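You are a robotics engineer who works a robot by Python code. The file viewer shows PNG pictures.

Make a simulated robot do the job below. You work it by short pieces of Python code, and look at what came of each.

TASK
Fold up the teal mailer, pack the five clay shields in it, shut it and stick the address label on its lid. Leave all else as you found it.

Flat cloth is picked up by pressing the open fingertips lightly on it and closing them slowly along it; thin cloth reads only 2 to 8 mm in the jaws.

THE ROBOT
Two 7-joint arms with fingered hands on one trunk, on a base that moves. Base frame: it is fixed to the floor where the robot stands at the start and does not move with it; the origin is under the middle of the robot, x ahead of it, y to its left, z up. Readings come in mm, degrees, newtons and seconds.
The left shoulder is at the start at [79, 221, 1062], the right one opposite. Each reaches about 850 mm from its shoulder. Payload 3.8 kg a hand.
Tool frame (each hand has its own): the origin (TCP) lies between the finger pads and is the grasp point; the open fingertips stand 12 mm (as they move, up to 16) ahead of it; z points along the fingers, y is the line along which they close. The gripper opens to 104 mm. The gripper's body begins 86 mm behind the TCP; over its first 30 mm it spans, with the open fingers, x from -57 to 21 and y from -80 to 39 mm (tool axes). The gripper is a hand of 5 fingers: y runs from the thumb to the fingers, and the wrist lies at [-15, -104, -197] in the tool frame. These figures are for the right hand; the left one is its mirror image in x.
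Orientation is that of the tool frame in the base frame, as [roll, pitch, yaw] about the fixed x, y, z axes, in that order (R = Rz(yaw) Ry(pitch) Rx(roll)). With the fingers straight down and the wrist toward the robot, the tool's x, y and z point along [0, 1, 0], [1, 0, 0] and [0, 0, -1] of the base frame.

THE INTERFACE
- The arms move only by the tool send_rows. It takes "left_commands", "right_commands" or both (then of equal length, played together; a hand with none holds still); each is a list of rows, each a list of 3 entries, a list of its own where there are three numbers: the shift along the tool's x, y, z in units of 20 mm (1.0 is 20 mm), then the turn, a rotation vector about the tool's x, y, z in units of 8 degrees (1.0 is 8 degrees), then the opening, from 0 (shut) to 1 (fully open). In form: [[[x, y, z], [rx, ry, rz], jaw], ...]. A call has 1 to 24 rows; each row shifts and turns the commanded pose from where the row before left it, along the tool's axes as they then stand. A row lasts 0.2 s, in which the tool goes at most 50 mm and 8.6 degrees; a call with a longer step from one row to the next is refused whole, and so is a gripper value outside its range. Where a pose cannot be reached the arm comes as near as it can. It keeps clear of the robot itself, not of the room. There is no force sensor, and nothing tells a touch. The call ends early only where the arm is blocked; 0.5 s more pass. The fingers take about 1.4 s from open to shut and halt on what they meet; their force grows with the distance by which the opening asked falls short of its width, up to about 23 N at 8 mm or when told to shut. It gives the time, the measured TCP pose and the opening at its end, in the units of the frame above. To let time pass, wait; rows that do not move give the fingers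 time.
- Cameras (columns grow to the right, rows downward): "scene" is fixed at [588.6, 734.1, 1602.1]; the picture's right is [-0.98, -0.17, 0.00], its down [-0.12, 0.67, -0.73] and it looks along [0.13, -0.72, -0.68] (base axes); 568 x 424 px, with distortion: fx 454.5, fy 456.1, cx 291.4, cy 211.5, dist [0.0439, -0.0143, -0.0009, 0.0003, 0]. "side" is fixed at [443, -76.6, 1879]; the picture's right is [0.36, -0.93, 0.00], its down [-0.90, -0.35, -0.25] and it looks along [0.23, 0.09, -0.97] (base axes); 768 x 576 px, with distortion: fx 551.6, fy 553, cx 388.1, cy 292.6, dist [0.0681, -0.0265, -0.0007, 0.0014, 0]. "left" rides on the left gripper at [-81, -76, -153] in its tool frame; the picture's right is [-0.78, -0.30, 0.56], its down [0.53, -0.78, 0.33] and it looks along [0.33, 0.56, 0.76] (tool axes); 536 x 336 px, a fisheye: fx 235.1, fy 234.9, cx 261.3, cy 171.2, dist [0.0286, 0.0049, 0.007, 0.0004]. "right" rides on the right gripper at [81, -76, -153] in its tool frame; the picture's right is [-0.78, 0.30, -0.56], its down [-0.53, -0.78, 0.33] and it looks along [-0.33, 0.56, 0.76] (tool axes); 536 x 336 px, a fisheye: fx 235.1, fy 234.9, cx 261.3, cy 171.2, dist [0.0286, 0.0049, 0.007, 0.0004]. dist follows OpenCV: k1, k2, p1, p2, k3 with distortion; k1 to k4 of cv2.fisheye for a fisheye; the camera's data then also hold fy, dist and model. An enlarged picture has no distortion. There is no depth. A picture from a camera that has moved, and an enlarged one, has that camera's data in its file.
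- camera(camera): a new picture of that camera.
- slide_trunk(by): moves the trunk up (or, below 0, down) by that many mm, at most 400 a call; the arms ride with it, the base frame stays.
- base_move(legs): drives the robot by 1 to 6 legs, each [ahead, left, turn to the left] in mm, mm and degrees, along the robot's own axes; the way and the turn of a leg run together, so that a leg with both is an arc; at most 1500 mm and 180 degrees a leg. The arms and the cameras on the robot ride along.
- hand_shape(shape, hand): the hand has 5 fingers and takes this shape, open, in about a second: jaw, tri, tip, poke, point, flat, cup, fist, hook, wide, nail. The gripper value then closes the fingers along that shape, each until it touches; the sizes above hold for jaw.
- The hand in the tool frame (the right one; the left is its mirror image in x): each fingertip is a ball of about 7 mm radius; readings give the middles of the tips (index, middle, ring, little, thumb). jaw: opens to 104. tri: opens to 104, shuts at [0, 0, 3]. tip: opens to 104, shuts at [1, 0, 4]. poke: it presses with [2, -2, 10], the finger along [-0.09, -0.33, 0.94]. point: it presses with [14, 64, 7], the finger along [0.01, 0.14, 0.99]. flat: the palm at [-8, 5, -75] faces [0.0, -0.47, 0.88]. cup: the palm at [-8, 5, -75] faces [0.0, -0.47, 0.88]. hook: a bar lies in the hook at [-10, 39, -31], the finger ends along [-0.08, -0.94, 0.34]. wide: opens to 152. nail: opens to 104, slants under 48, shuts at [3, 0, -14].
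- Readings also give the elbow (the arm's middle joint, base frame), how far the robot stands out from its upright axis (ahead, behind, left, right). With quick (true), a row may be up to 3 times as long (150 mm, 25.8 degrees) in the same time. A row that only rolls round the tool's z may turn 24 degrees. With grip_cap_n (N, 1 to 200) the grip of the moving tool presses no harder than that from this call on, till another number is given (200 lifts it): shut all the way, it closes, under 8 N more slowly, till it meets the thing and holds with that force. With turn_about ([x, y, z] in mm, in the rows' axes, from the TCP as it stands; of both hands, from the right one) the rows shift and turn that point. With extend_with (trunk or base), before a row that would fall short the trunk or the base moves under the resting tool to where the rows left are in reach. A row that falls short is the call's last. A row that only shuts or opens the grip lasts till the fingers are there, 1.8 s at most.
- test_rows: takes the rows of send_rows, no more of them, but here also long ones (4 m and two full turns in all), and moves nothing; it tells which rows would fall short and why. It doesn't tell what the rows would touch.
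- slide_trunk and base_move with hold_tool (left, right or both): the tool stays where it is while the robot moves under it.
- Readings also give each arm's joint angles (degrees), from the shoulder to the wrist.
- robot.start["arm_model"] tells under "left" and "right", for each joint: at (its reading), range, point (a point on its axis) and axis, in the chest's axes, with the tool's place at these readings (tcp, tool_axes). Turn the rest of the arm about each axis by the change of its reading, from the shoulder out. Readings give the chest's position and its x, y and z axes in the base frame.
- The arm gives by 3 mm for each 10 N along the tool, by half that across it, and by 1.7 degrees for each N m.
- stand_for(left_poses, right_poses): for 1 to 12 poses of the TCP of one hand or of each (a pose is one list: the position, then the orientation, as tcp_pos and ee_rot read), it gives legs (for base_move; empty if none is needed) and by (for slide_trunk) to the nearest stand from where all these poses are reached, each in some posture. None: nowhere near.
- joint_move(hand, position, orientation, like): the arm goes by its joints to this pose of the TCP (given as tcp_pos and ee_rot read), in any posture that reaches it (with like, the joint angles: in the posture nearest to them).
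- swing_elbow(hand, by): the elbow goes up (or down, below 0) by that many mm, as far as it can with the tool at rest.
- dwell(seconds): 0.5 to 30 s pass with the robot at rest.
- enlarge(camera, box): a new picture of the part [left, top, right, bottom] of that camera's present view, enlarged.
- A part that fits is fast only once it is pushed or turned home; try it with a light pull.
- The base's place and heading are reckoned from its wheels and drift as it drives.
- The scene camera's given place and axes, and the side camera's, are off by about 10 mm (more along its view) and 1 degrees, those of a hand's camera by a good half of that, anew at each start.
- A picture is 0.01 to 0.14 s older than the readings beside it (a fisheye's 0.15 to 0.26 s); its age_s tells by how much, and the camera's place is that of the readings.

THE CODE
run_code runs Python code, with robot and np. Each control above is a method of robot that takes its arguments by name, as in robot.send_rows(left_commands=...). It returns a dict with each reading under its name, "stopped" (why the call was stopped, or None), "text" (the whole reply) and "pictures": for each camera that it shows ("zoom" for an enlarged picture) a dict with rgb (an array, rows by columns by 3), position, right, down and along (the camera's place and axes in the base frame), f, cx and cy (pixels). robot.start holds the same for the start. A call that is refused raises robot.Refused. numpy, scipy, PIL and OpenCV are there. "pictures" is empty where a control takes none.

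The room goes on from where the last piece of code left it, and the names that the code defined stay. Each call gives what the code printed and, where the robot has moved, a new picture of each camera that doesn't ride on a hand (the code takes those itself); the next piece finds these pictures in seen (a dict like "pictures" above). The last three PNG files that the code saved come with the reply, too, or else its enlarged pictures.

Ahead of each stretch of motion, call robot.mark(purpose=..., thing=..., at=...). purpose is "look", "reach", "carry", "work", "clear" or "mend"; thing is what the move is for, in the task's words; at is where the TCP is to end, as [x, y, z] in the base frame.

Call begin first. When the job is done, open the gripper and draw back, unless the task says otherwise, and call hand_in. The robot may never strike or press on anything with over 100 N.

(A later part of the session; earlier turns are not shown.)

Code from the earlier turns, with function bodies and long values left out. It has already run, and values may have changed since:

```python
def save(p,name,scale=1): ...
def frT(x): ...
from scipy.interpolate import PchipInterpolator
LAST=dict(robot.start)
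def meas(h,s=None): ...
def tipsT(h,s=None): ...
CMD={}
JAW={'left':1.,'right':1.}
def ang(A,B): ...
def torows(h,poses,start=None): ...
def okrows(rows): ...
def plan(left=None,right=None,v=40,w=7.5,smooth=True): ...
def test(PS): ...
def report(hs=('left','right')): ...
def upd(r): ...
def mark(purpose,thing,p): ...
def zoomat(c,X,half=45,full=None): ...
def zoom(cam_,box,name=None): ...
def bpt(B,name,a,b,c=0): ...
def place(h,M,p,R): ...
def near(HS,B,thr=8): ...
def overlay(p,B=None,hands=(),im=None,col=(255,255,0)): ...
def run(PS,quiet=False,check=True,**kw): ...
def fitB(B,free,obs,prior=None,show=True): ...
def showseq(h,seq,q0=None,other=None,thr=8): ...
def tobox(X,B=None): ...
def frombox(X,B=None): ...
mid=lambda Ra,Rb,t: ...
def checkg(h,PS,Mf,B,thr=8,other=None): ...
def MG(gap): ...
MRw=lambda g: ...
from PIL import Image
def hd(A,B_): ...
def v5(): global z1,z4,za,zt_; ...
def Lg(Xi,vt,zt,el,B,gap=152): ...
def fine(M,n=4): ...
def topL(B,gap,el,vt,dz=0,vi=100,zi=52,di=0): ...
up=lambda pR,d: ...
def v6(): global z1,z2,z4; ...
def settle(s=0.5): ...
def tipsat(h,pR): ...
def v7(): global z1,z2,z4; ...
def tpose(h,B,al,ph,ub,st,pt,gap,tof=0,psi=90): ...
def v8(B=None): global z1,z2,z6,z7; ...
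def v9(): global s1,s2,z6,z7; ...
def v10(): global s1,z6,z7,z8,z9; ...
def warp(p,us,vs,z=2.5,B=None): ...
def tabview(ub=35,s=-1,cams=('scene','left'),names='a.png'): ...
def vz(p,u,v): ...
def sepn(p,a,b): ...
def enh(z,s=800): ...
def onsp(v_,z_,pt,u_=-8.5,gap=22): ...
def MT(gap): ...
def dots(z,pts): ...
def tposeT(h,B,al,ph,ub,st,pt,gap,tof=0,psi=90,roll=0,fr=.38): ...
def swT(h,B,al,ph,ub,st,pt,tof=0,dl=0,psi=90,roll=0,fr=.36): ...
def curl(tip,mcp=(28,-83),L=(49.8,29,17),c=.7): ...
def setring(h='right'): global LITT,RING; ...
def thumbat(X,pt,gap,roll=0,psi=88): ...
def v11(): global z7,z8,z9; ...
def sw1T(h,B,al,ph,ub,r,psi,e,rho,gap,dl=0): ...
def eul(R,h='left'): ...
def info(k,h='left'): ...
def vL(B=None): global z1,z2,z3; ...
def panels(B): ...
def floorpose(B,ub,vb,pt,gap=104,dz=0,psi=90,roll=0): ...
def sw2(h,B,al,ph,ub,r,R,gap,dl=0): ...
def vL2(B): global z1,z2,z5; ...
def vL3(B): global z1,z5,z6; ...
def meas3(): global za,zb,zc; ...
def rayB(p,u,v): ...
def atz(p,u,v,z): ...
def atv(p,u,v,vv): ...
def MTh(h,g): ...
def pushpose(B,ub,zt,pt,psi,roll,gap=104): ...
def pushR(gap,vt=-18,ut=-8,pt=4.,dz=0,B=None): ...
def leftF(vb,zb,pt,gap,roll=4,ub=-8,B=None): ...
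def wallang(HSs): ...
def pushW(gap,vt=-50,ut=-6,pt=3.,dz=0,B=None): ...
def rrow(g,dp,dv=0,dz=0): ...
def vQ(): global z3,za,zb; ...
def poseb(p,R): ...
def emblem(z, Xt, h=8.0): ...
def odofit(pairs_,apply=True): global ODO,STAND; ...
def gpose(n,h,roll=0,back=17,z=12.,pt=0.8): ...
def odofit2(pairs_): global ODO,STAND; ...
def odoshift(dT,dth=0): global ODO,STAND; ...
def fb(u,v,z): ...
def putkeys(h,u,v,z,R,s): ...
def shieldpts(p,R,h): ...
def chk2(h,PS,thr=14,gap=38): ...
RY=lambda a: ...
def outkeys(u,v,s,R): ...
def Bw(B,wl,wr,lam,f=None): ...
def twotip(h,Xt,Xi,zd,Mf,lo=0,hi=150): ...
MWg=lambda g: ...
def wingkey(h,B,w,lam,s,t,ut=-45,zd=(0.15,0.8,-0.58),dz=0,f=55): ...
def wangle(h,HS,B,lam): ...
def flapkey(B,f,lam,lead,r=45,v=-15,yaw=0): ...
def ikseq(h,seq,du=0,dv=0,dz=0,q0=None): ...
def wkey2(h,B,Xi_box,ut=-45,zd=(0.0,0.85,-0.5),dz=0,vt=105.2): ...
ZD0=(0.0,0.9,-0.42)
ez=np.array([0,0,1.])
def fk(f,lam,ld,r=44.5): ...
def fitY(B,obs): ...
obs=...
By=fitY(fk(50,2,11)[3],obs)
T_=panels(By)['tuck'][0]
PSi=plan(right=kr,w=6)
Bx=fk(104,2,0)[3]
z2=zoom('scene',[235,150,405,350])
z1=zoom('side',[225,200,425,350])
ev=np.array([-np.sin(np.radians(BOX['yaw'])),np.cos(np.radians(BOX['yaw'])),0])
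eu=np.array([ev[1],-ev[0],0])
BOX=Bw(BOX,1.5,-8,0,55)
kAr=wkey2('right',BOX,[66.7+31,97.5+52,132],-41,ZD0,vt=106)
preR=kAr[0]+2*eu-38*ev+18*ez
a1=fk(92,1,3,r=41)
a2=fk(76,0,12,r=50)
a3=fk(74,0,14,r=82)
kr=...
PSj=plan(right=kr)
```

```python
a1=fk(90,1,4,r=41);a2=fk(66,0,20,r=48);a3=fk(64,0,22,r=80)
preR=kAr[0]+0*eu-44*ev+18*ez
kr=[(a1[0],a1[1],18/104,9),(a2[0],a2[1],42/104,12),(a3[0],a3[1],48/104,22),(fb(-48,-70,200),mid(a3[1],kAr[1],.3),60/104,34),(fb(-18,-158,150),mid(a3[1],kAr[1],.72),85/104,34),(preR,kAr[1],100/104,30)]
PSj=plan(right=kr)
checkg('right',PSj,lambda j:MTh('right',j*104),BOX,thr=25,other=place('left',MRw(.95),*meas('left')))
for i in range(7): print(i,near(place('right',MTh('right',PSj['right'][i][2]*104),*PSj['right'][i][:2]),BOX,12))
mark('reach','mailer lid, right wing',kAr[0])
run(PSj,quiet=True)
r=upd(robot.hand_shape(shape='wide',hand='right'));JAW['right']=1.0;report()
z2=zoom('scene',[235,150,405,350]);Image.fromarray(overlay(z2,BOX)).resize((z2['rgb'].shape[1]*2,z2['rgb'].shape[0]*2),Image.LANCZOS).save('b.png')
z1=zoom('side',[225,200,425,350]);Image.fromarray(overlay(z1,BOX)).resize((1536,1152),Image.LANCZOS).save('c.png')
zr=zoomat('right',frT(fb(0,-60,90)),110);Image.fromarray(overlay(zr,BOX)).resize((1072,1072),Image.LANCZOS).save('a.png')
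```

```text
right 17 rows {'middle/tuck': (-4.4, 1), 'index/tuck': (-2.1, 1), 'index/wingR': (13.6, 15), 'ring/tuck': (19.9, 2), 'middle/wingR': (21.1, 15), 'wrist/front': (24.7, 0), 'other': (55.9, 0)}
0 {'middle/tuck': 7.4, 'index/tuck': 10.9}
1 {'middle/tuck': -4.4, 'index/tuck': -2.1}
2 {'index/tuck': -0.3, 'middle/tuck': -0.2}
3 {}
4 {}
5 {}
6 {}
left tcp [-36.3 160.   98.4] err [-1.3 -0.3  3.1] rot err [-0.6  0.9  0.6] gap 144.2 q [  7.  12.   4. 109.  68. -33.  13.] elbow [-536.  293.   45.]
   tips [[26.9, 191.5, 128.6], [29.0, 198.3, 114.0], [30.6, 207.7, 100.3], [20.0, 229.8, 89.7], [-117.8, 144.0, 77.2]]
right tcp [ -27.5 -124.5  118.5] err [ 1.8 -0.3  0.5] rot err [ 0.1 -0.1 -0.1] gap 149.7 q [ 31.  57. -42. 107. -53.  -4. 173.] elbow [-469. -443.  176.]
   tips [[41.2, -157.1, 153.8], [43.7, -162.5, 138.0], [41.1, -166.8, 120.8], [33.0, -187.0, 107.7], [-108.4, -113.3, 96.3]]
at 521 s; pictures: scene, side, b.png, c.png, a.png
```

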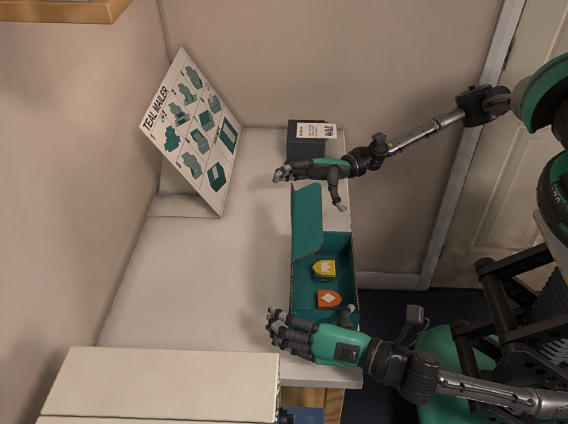

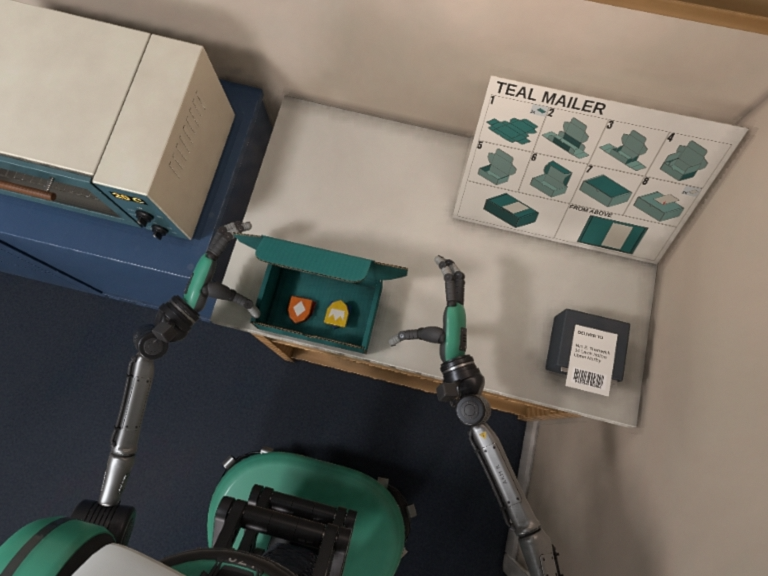

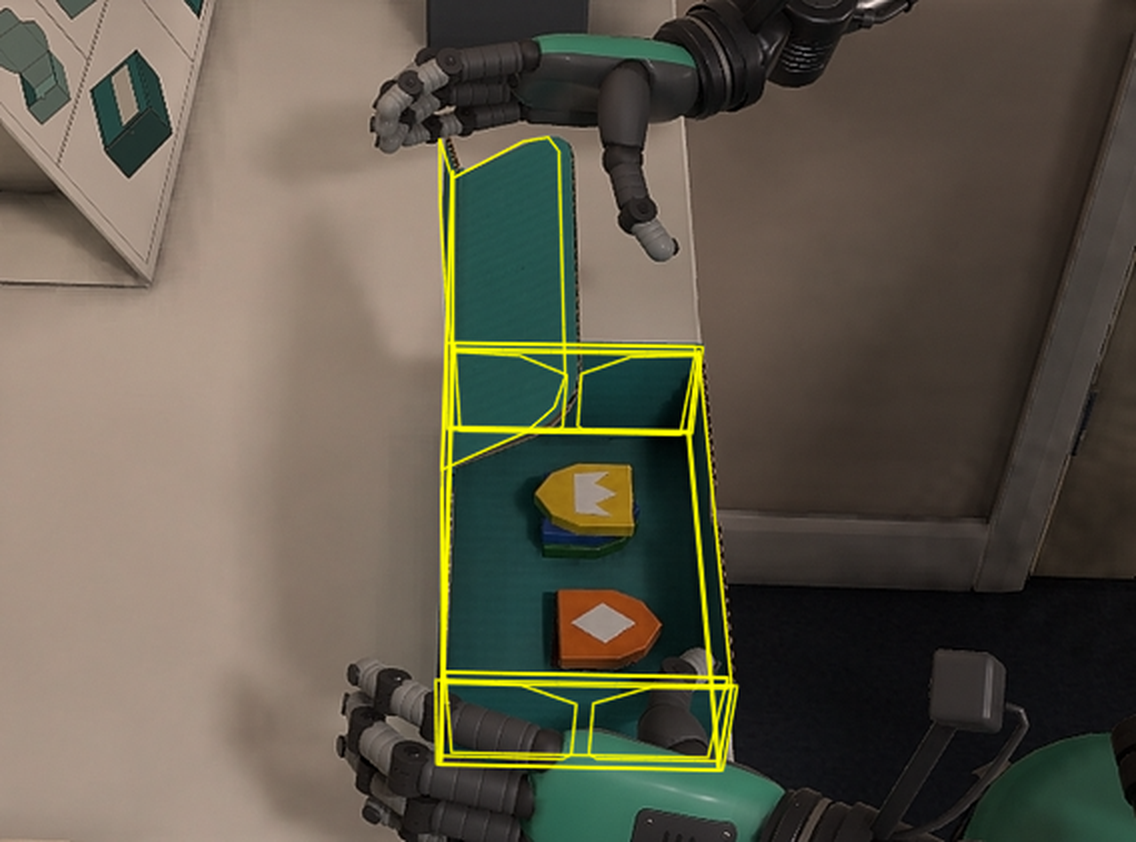

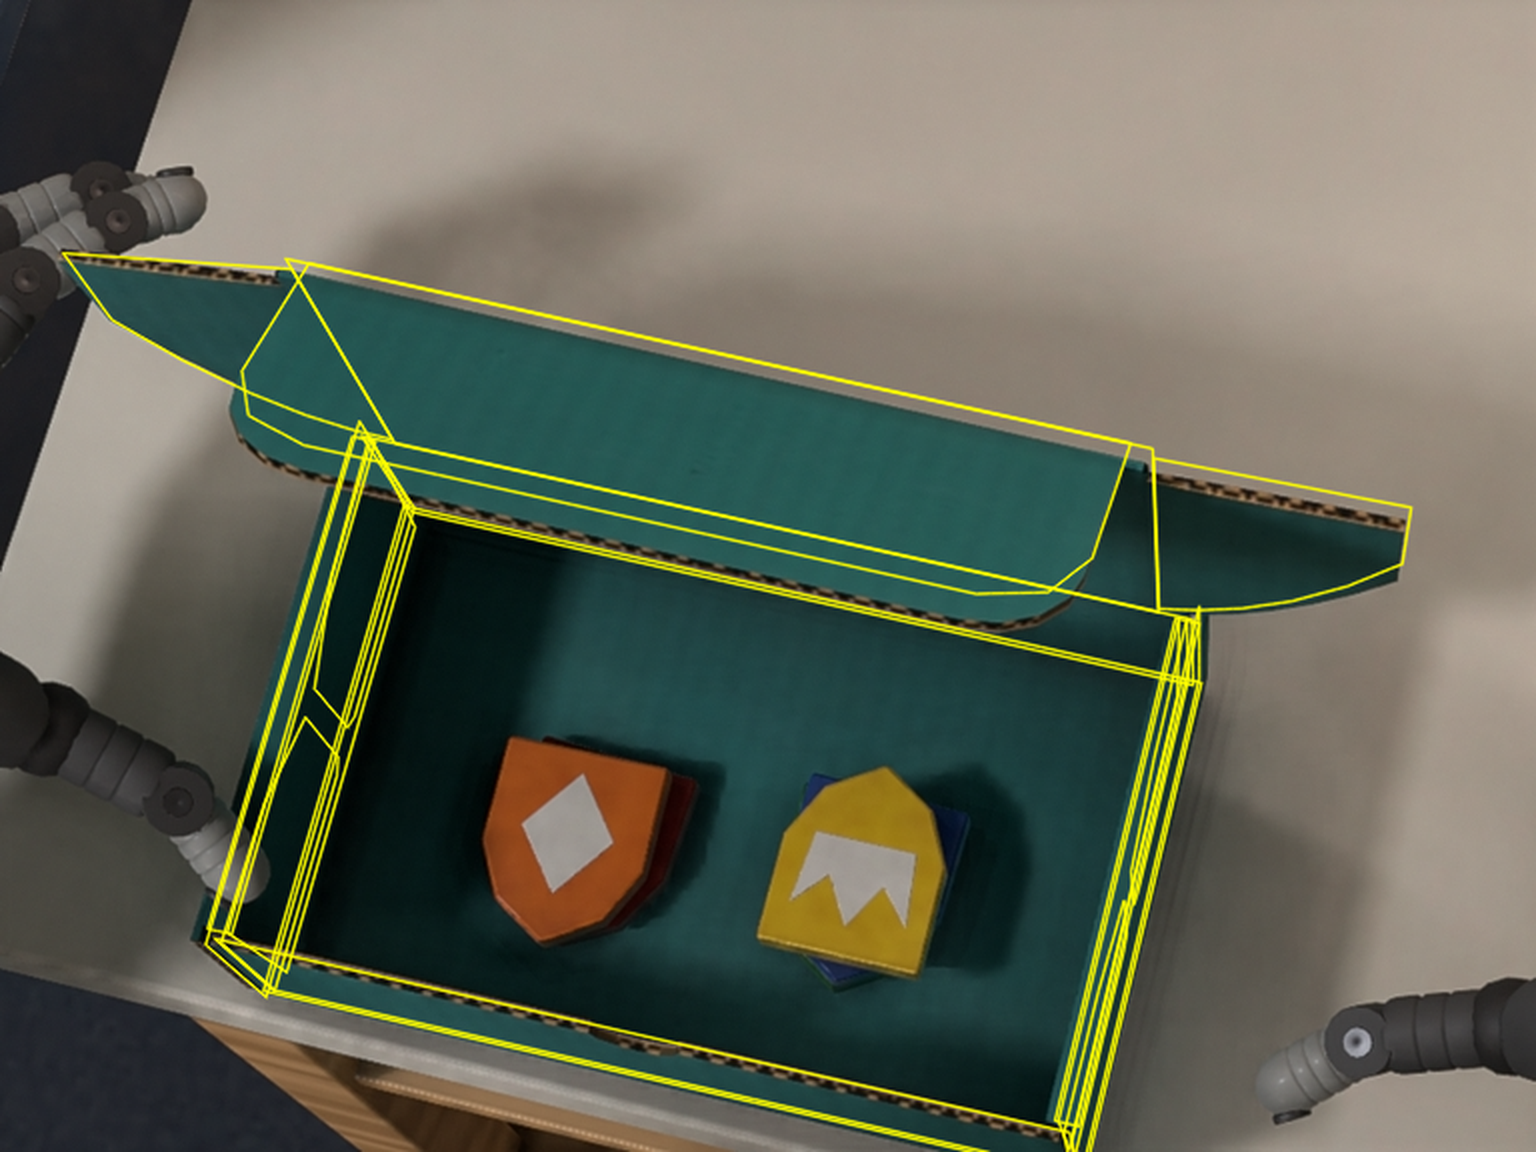

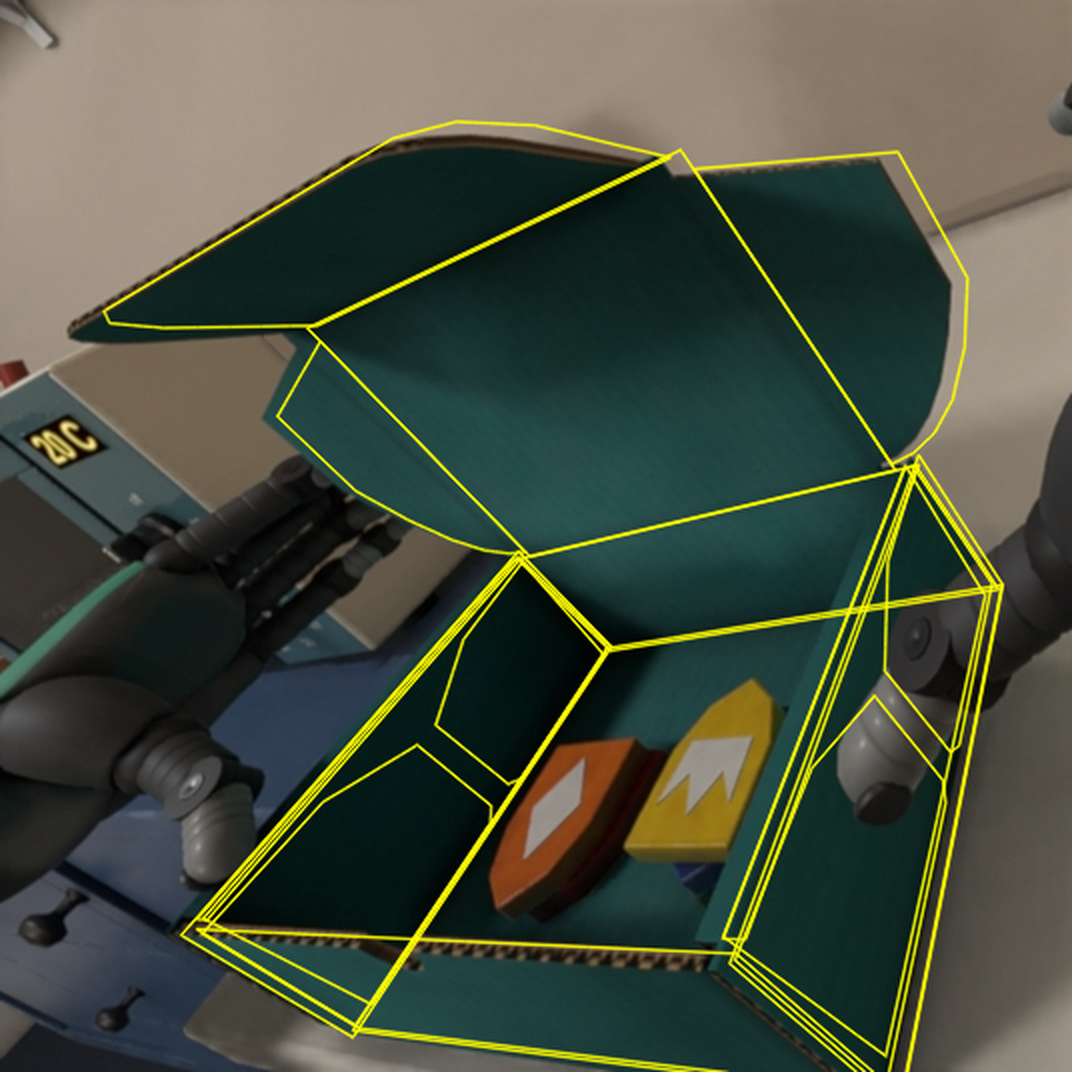

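```python
obs=[(z1,'front',-133.2,106,212/2,938/2),(z1,'wingL',236.5,155,64/2,254/2),(z1,'wingR',236.5,-155,1406/2,523/2),(z1,'lid',263.5,97.5,277/2,274/2),(z1,'lid',263.5,-97.5,1147/2,468/2),(z1,'spR',64,-179.5,1186/2,620/2),(z1,'tuck',324.5,-72,1000/2,628/2),(z1,'tuck',324.5,72,290/2,473/2),(z1,'front',-133.2,-106,1075/2,1140/2)]
Bs=fitB(BOX,['u','v','yaw','lid','wingL','wingR','tuck'],obs)
obr=[(zr,'front',-133.2,-106,716/2,966/2),(zr,'front',-133.2,106,182/2,927/2),(zr,'lid',133.5,-97.5,884/2,467/2),(zr,'wingR',236.5,-155,880/2,161/2),(zr,'wingR',192,-155,951/2,284/2),(zr,'lid',263.5,-97.5,668/2,160/2),(zr,'spR',-64,-182.5,699/2,940/2,-1)]
Br=fitB(Bs,['u','v'],obr)
print(tobox(tipsT('left')[4],Bs))
```

```text
{'u': -65.2, 'v': 41.0, 'yaw': 0.9, 'lid': 1.5, 'wingL': -1.1, 'wingR': -7.8, 'tuck': 55.4} res [ 0.1  0.5 -0.3 -0.1  0.3  0.   0.8  0.4  0.2  0.1  0.2  0.1 -6.5 -0.5  1.4  0.3 -2.  -0.9]
{'u': -65.8, 'v': 45.1} res [-0.3 -0.7  1.3  3.   0.6  1.7  0.1  0.   0.6  0.2 -2.5  0.3 -0.2 -0.6]
[[-50.9 103.8  77.2]]
at 521 s; pictures: none, as the robot has not moved
```

```python
BOX=dict(Bs,tuck=59);BR=dict(BOX,v=43.5)
ev=np.array([-np.sin(np.radians(BOX['yaw'])),np.cos(np.radians(BOX['yaw'])),0]);eu=np.array([ev[1],-ev[0],0])
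def wk3(h,B,w,lam,s,t,ut,zd,dz=0,vt=105.5,off=0):
    S=h[0].upper();sg=1 if h=='left' else -1;Bx=Bw(B,w,w,lam,B['tuck'])
    Xi=bpt(Bx,'wing'+S,133.5+s,sg*(97.5+t),-8.6);Xt=frombox([ut,sg*vt,78+dz],B)
    Qb=panels(B)['base'][0][:3,:3]
    def Mf(g):
        M=dict(MG(g));M['thumb']=MG(min(152,g+off))['thumb'];return M
    p,R,M,g=twotip(h,Xt,Xi,Qb@np.array([zd[0],-sg*zd[1],zd[2]]),Mf)
    return p,R,M,Bx,g
WK2=[(12,3,66,52,(0.03,.88,-.45)),(36,5,70,48,(.08,.85,-.5)),(62,8,76,43,(.12,.82,-.55)),(80,9,80,39,(.15,.8,-.58)),(93,10,84,36,(.15,.8,-.58)),(93,22,87,33,(.15,.78,-.6)),(93,34,90,31,(.15,.75,-.64)),(93,44,93,29,(.15,.72,-.68))]
for h,B_ in(('left',BOX),('right',BR)):
    seq=[wk3(h,B_,*a[:4],-50,a[4],off=14) for a in WK2]
    for k,a in zip(seq,WK2): print(a[:4],round(k[4]),wangle(h,place(h,k[2],k[0],k[1]),B_,a[1]))
    showseq(h,seq,thr=4)
    print(robot.test_rows(**{h+'_commands':torows(h,([(kAr[0],kAr[1],.9)] if h=='right' else [])+[(k[0],k[1],k[4]/152) for k in seq])})['text'])
print([l for l in LAST['text'].split('\n') if 'allow' in l])
```

```text
(12, 3, 66, 52) 109 (np.float64(17.0), 70, 61, 'i')
(36, 5, 70, 48) 89 (np.float64(36.0), 70, 48, 'i')
(62, 8, 76, 43) 73 (np.float64(62.0), 76, 43, 'i')
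(80, 9, 80, 39) 70 (np.float64(80.0), 80, 39, 'i')
(93, 10, 84, 36) 71 (np.float64(93.0), 84, 36, 'i')
(93, 22, 87, 33) 56 (np.float64(93.0), 87, 33, 'i')
(93, 34, 90, 31) 39 (np.float64(93.0), 90, 31, 'i')
(93, 44, 93, 29) 25 (np.float64(93.0), 93, 29, 'i')
[-59. 172. 105.] [ -0.  24.  -2. 114.  73. -15.  14.] e 0 d 390 oth None {'index/wingL': -3.5, 'thumb/spL': 0.0, 'thumb/outL': 0.4, 'thumb/inL': 0.7}
[-70. 170. 107.] [ -1.  35.  -8. 115.  78.  -4.  12.] e 0 d 383 oth None {'thumb/spL': 0.0, 'index/wingL': 0.3, 'thumb/outL': 0.4, 'thumb/inL': 0.7}
[-79. 161. 109.] [  6.  54. -24. 114.  67.  14.  29.] e 0 d 390 oth None {'thumb/spL': 0.0, 'index/wingL': 0.3, 'thumb/outL': 0.4, 'thumb/inL': 0.7}
[-80. 155. 111.] [ 15.  61. -33. 112.  58.  17.  38.] e 0 d 397 oth None {'thumb/spL': 0.0, 'index/wingL': 0.3, 'thumb/outL': 0.4, 'thumb/inL': 0.7}
[-81. 150. 113.] [ 25.  65. -43. 110.  48.  21.  48.] e 0 d 407 oth None {'thumb/spL': 0.0, 'index/wingL': 0.3, 'thumb/outL': 0.4, 'thumb/inL': 0.7}
[-88. 150. 109.] [ 21.  64. -41. 110.  48.  22.  45.] e 0 d 405 oth None {'thumb/spL': 0.0, 'index/wingL': 0.3, 'thumb/outL': 0.4, 'thumb/inL': 0.7}
[-94. 150. 104.] [ 15.  63. -37. 111.  50.  22.  39.] e 0 d 399 oth None {'thumb/spL': 0.0, 'thumb/outL': 0.2, 'index/wingL': 0.3, 'thumb/inL': 0.7}
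[-99. 150.  98.] [ 10.  61. -31. 114.  54.  19.  33.] e 0 d 390 oth None {'thumb/outL': -0.4, 'thumb/spL': -0.4, 'index/wingL': 0.3, 'thumb/inL': 0.7}
every row is in reach
left fingertips at the last pose, as now bent (base frame): [[627.0, 239.0, 960.0], [635.0, 249.0, 949.0], [641.0, 263.0, 942.0], [633.0, 288.0, 935.0], [517.0, 221.0, 844.0]]
(12, 3, 66, 52) 109 (np.float64(17.0), 70, 61, 'i')
(36, 5, 70, 48) 89 (np.float64(36.0), 70, 48, 'i')
(62, 8, 76, 43) 73 (np.float64(62.0), 76, 43, 'i')
(80, 9, 80, 39) 70 (np.float64(80.0), 80, 39, 'i')
(93, 10, 84, 36) 71 (np.float64(93.0), 84, 36, 'i')
(93, 22, 87, 33) 56 (np.float64(93.0), 87, 33, 'i')
(93, 34, 90, 31) 39 (np.float64(93.0), 90, 31, 'i')
(93, 44, 93, 29) 25 (np.float64(93.0), 93, 29, 'i')
[-54. -87. 105.] [ 10.  35. -22. 113.  -6.  -8. 100.] e 0 d 394 oth None {'index/wingR': -3.5, 'thumb/spR': 0.0, 'thumb/outR': 0.4, 'thumb/inR': 0.7}
[-66. -85. 107.] [  6.  32. -19. 115.   5.  -6.  80.] e 0 d 386 oth None {'thumb/spR': 0.0, 'index/wingR': 0.3, 'thumb/outR': 0.4, 'thumb/inR': 0.7}
[-75. -77. 109.] [  8.  36. -22. 113.  11.   1.  71.] e 0 d 392 oth None {'thumb/spR': 0.0, 'index/wingR': 0.3, 'thumb/outR': 0.4, 'thumb/inR': 0.7}
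[-77. -70. 111.] [ 14.  44. -28. 112.  17.   5.  67.] e 0 d 399 oth None {'thumb/spR': 0.0, 'index/wingR': 0.3, 'thumb/outR': 0.4, 'thumb/inR': 0.7}
[-77. -66. 113.] [ 22.  50. -37. 109.  21.  10.  65.] e 0 d 408 oth None {'thumb/spR': 0.0, 'index/wingR': 0.3, 'thumb/outR': 0.4, 'thumb/inR': 0.7}
[-84. -66. 109.] [ 19.  48. -35. 110.  23.  11.  60.] e 0 d 406 oth None {'thumb/spR': 0.0, 'index/wingR': 0.3, 'thumb/outR': 0.4, 'thumb/inR': 0.7}
[-91. -66. 104.] [ 14.  46. -32. 111.  23.  11.  55.] e 0 d 401 oth None {'thumb/spR': 0.0, 'thumb/outR': 0.2, 'index/wingR': 0.3, 'thumb/inR': 0.7}
[-96. -67.  98.] [ 10.  44. -28. 113.  24.   8.  51.] e 0 d 392 oth None {'thumb/outR': -0.4, 'thumb/spR': -0.4, 'index/wingR': 0.3, 'thumb/inR': 0.7}
every row is in reach
right fingertips at the last pose, as now bent (base frame): [[663.0, 0.0, 965.0], [674.0, -7.0, 955.0], [683.0, -20.0, 946.0], [683.0, -46.0, 939.0], [550.0, -7.0, 844.0]]
[]
at 525 s; pictures: scene, side
```

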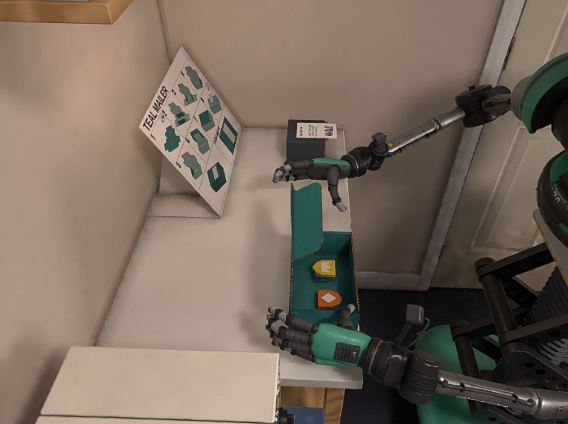

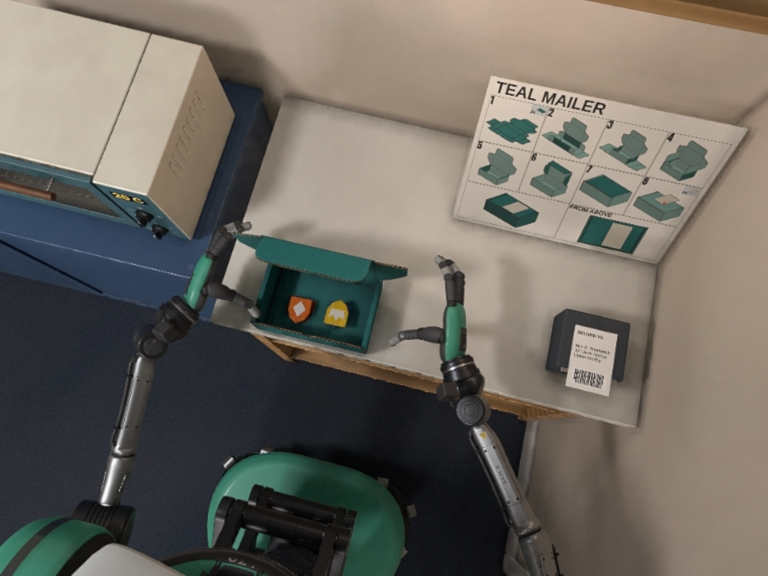

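```python
kAr=wkey2('right',BR,[66.7+33,97.5+50,132],-50,ZD0,vt=105.5)
print(kAr[0],kAr[4],near(place('right',MRw(1),kAr[0],kAr[1]),BR,12),np.round(tobox(place('right',MRw(1),kAr[0],kAr[1])['thumb'][-1,:3],BR),1))
kr=[(kAr[0]+1*eu-8*ev+13*ez,kAr[1],1,16),(kAr[0]+1*eu+5*ez,kAr[1],1,6)]
PSk=plan(right=kr);checkg('right',PSk,MRw,BR,thr=14)
mark('reach','mailer lid, right wing',kAr[0])
run(PSk,quiet=True);report()
print('thumb box',tobox(tipsT('right')[4],BR),'index',tobox(tipsT('right')[0],BR))
z1=zoom('side',[300,250,420,370]);save(z1,'c.png',1.3)
zr=zoomat('right',frT(tipsT('right')[4]),50);Image.fromarray(overlay(zr,BR)).resize((900,900),Image.LANCZOS).save('a.png')
zl=zoomat('left',frT(tipsT('right')[4]),30);Image.fromarray(overlay(zl,BR)).resize((900,900),Image.LANCZOS).save('b.png')
```

```text
[-32.8 -72.8  98.4] 149.16915893554688 {'thumb/spR': -0.0, 'thumb/outR': 0.2, 'thumb/inR': 1.0, 'thumb/efR': 4.5, 'index/wingR': 5.6, 'thumb/front': 9.7} [[ -51.8 -106.3   78. ]]
right 6 rows {'thumb/spR': (5.0, 5), 'thumb/outR': (5.1, 5), 'thumb/inR': (5.6, 5), 'index/wingR': (6.2, 5), 'thumb/efR': (9.5, 5), 'thumb/front': (13.7, 5)}
left tcp [-36.7 160.2  98.5] err [-1.7 -0.1  3.2] rot err [-0.6  0.9  0.5] gap 144.2 q [  7.  12.   4. 109.  68. -33.  13.] elbow [-536.  293.   45.]
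   tips [[26.5, 191.6, 128.7], [28.6, 198.4, 114.1], [30.3, 207.7, 100.4], [19.8, 229.9, 89.8], [-118.2, 144.3, 77.3]]
right tcp [-32.9 -72.6 102.2] err [-1.   0.2 -1.2] rot err [ 0.  -0.2 -0.1] gap 151.4 q [ 37.  52. -51. 106. -38.  -9. 156.] elbow [-454. -425.  168.]
   tips [[37.2, -104.3, 136.2], [41.3, -109.6, 121.1], [42.6, -119.9, 106.9], [32.9, -143.0, 95.3], [-115.2, -64.7, 82.7]]
thumb box [[ -51.7 -107.4   82.7]] index [[ 100.1 -149.4  136.2]]
at 529 s; pictures: scene, side, c.png, a.png, b.png
```

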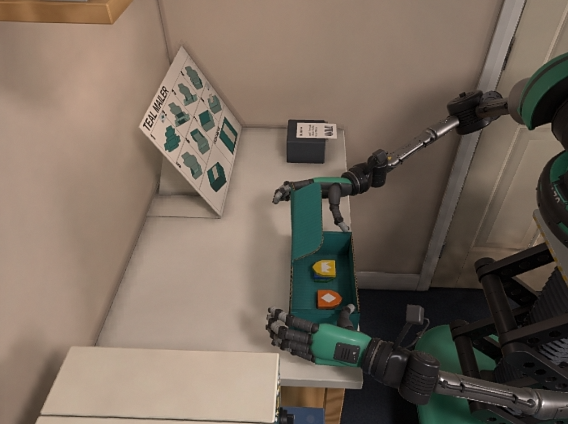

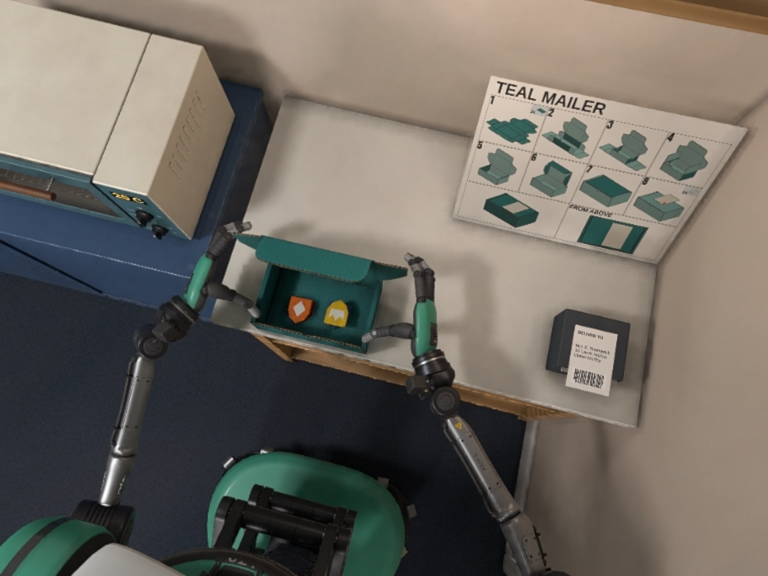

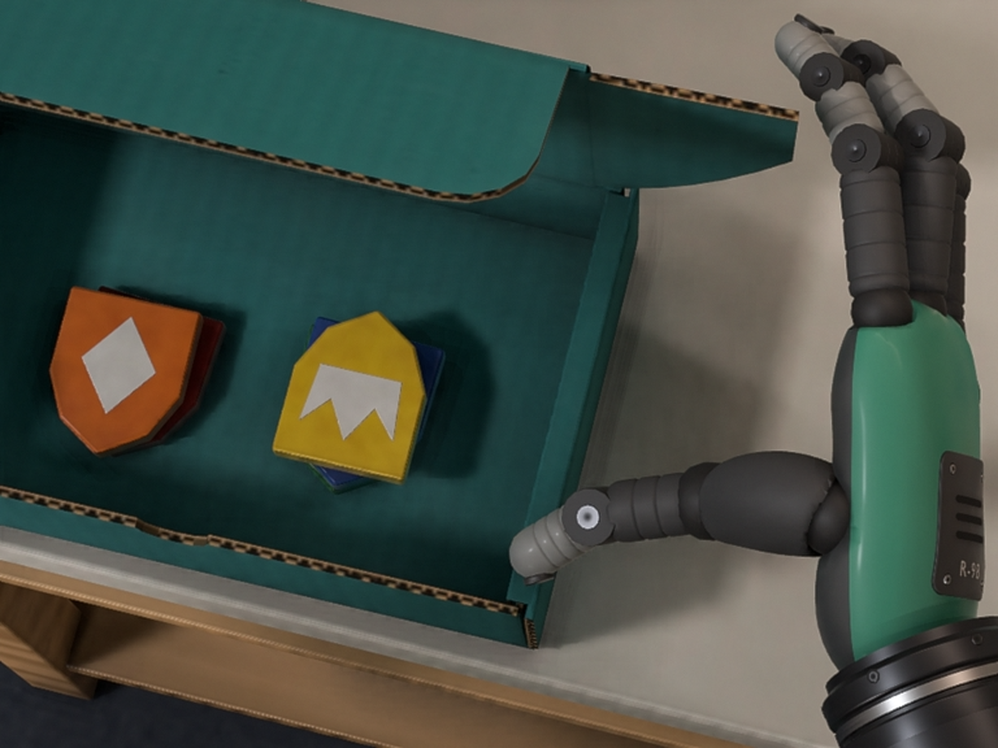

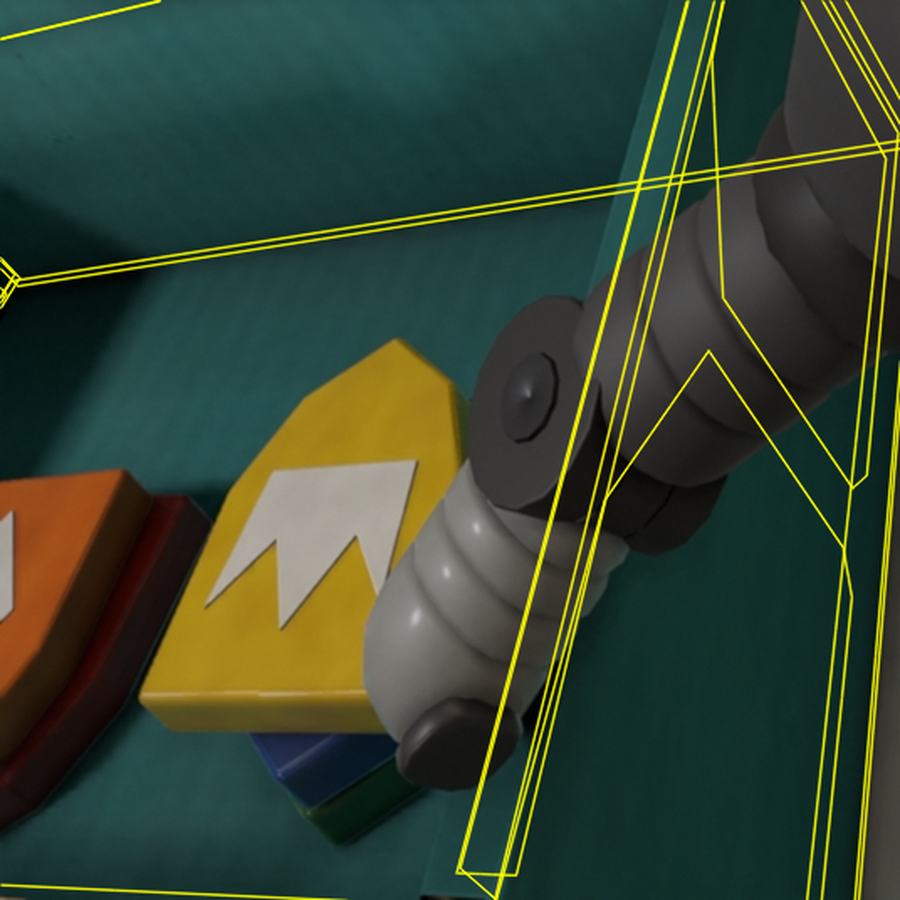

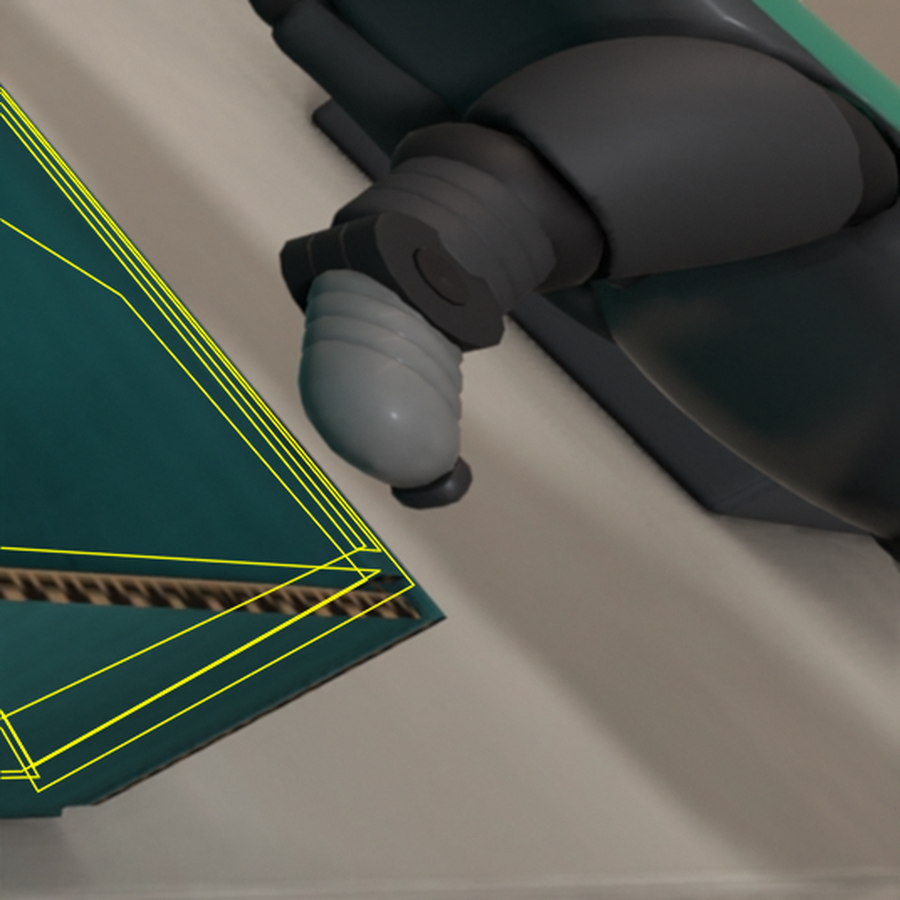

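```python
def thumbat(h,p,R,g,off=14):
    return place(h,{'t':MG(min(152,g+off))['thumb']},p,R)['t'][-1,:3]
print('left cmd thumb',np.round(tobox(thumbat('left',*CMD['left'],137,15)),1),'right',np.round(tobox(thumbat('right',*CMD['right'],152)),1))
cr=CMD['right']
mark('work','mailer lid wings',cr[0])
run({'right':[(cr[0]-4*ez,cr[1],1),(cr[0]-7.5*ez,cr[1],1),(cr[0]-8.5*ez,cr[1],1)]},quiet=True);report()
def tb():
    for h in('left','right'):
        t_=tipsT(h);print(h,'thumb',np.round(tobox(t_[4]).ravel(),1),'index',np.round(tobox(t_[0]).ravel(),1),'mid',np.round(tobox(t_[1]).ravel(),1),'tool thumb/index',LAST[h+'_fingertips'][4],LAST[h+'_fingertips'][0],'gap',LAST[h+'_finger_gap'],'cmd',round(JAW[h]*152,1))
tb();print('left cmd thumb',np.round(tobox(thumbat('left',*CMD['left'],137,15)),1),'right',np.round(tobox(thumbat('right',*CMD['right'],152)),1))
```

```text
left cmd thumb [[-48.7 102.8  72.5]] right [[ -50.7 -103.8   83. ]]
left tcp [-36.6 159.8  99.3] err [-1.6 -0.6  4. ] rot err [-0.7  0.7  0.5] gap 144.2 q [  7.  12.   4. 109.  68. -33.  13.] elbow [-536.  293.   45.]
   tips [[26.5, 191.3, 129.6], [28.6, 198.0, 115.0], [30.3, 207.4, 101.3], [19.8, 229.5, 90.7], [-117.7, 143.8, 76.8]]
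right tcp [-32.7 -72.2  94.7] err [-0.9  0.6 -0.2] rot err [ 0.3  0.2 -0.1] gap 151.4 q [ 34.  50. -48. 106. -33.  -8. 151.] elbow [-453. -421.  158.]
   tips [[37.7, -104.0, 128.0], [41.7, -109.3, 112.9], [42.8, -119.5, 98.6], [33.1, -142.5, 87.0], [-115.1, -62.3, 77.8]]
left thumb [-50.8 103.6  76.8] index [ 94.1 148.7 129.6] mid [ 96.3 155.5 115. ] tool thumb/index [2.0, -84.1, -15.8] [-5.5, 76.2, -7.6] gap 144.2 cmd 137.0
right thumb [ -51.6 -102.5   77.8] index [ 100.5 -146.7  128. ] mid [ 104.4 -152.   112.9] tool thumb/index [2.7, -83.4, -14.5] [5.4, 82.7, -14.3] gap 151.4 cmd 152
left cmd thumb [[-48.7 102.8  72.5]] right [[ -50.7 -103.8   74.5]]
at 530 s; pictures: scene, side
```

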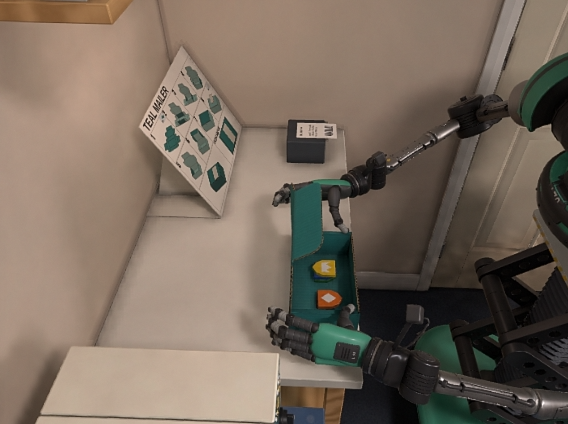

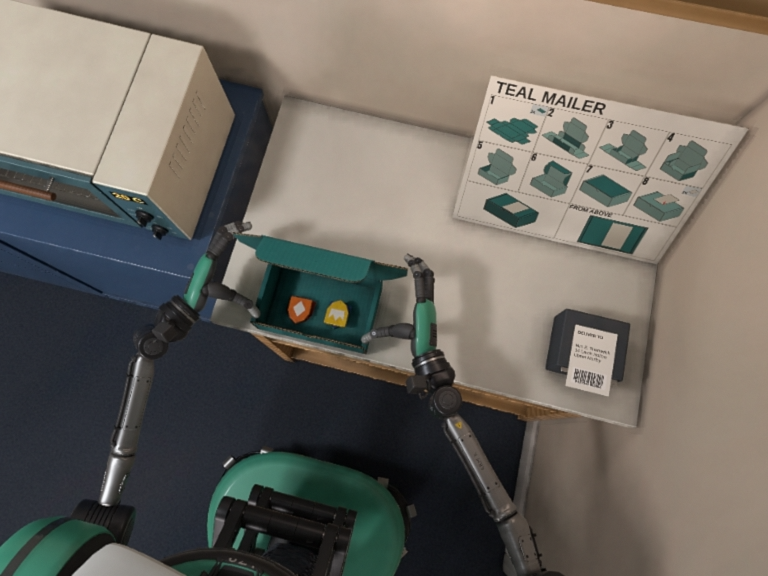

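```python
OFF={'left':14,'right':14};THB={'left':np.array([-49,103.3,73.0]),'right':np.array([-50.5,-104.3,73.5])}
def idxpos(h,w,lam,s,t,B=None):
    B=B or BOX;sg=1 if h=='left' else -1
    return bpt(Bw(B,w,w,lam),'wing'+h[0].upper(),133.5+s,sg*(97.5+t),-8.6)
def Mfo(h):
    def Mf(g):
        M=dict(MG(g));M['thumb']=MG(min(152,g+OFF[h]))['thumb'];return M
    return Mf
def solve2(h,Xi,zd,gfix=None):
    sg=1 if h=='left' else -1;Qb=panels(BOX)['base'][0][:3,:3];z_=Qb@np.array([zd[0],-sg*zd[1],zd[2]])
    lo,hi=(0,152) if gfix is None else (gfix,gfix)
    return twotip(h,frombox(THB[h]),Xi,z_,Mfo(h),lo,hi)
def curidx(h):
    p,R=CMD[h];return place(h,{'i':MG(JAW[h]*152)['index']},p,R)['i'][-1,:3]
def curzd(h):
    sg=1 if h=='left' else -1;z_=panels(BOX)['base'][0][:3,:3].T@CMD[h][1][:,2];return np.array([z_[0],-sg*z_[1],z_[2]])
def wingrows(h,keys,n):
    # keys: (Xi,zd)
    X=np.array([curidx(h)]+[k[0] for k in keys]);Z=np.array([curzd(h)]+[solve2(h,*k)[1][:,2]@panels(BOX)['base'][0][:3,:3]*[1,-1 if h=='left' else 1,1] for k in keys])
    s_=np.r_[0,np.cumsum(np.linalg.norm(np.diff(X,axis=0),axis=1))];fx=PchipInterpolator(s_,X) if len(X)>2 else (lambda s:X[0]+(X[1]-X[0])*s/s_[-1]);out=[];g0=JAW[h]*152
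    for i in range(1,n+1):
        s=s_[-1]*i/n;zd=[np.interp(s,s_,Z[:,k]) for k in range(3)];g=solve2(h,fx(s),zd)[3]
        if abs(g-g0)>=3.3: g0=g
        p,R,M,_=solve2(h,fx(s),zd,g0);out.append((p,R,g0/152))
    assert okrows(torows(h,out));return out
PSw={h:wingrows(h,[(idxpos(h,*WK2[0][:4]),WK2[0][4])],8) for h in('left','right')}
for h in PSw: print([(np.round(p).tolist(),round(j*152)) for p,R,j in PSw[h]],[round(ang(a[1],b[1]),1) for a,b in zip([CMD[h]]+PSw[h],PSw[h])])
mark('work','mailer lid wings',PSw['right'][-1][0])
run(PSw,quiet=True);report();tb()
def look2(B=None):
    global z1,z2
    z2=zoom('scene',[235,160,405,350]);im=overlay(z2,B) if B else z2['rgb'];Image.fromarray(im).resize((z2['rgb'].shape[1]*2,z2['rgb'].shape[0]*2),Image.LANCZOS).save('b.png')
    z1=zoom('side',[215,205,435,370]);im=overlay(z1,B) if B else z1['rgb'];Image.fromarray(im).resize((1536,1152),Image.LANCZOS).save('c.png')
look2()
```

```text
[([-36.0, 161.0, 97.0], 137), ([-41.0, 163.0, 97.0], 130), ([-44.0, 165.0, 98.0], 127), ([-47.0, 166.0, 99.0], 124), ([-49.0, 167.0, 100.0], 120), ([-50.0, 168.0, 101.0], 120), ([-55.0, 170.0, 102.0], 114), ([-56.0, 170.0, 103.0], 114)] [np.float64(0.6), np.float64(1.0), np.float64(1.1), np.float64(1.1), np.float64(1.2), np.float64(1.2), np.float64(1.2), np.float64(1.4)]
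[([-33.0, -76.0, 96.0], 143), ([-35.0, -79.0, 98.0], 136), ([-38.0, -81.0, 99.0], 132), ([-41.0, -82.0, 100.0], 128), ([-44.0, -84.0, 100.0], 123), ([-48.0, -86.0, 101.0], 119), ([-51.0, -87.0, 102.0], 115), ([-54.0, -89.0, 103.0], 111)] [np.float64(2.5), np.float64(1.8), np.float64(1.1), np.float64(1.2), np.float64(1.2), np.float64(1.3), np.float64(1.3), np.float64(1.4)]
left tcp [-56.2 171.4 103.5] err [-0.3  1.   0.6] rot err [0.1 0.1 0.2] gap 114.4 q [ -0.  12.   4. 112.  78. -23.  -2.] elbow [-570.  294.   44.]
   tips [[-5.8, 195.3, 135.8], [-2.0, 202.2, 120.6], [1.5, 211.6, 108.4], [-9.0, 234.8, 97.4], [-109.3, 144.9, 76.8]]
right tcp [-54.9 -87.9 101.1] err [-0.7  0.6 -1.5] rot err [-0.  -0.1 -0.1] gap 110.4 q [ 12.  39. -27. 112. -52.  -8. 148.] elbow [-519. -386.   99.]
   tips [[-4.9, -107.6, 131.6], [-0.2, -116.2, 116.8], [3.3, -125.6, 105.7], [-5.7, -146.5, 93.8], [-96.0, -65.8, 78.6]]
left thumb [-42.4 104.5  76.8] index [ 61.9 153.3 135.8] mid [ 65.8 160.2 120.6] tool thumb/index [-0.7, -65.0, -1.4] [-5.9, 64.2, 0.6] gap 114.4 cmd 113.9
right thumb [ -32.5 -106.3   78.6] index [  57.9 -149.6  131.6] mid [  62.5 -158.3  116.8] tool thumb/index [0.0, -51.8, 2.8] [5.8, 61.5, 1.7] gap 110.4 cmd 111.4
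at 532 s; pictures: scene, side, b.png, c.png
```

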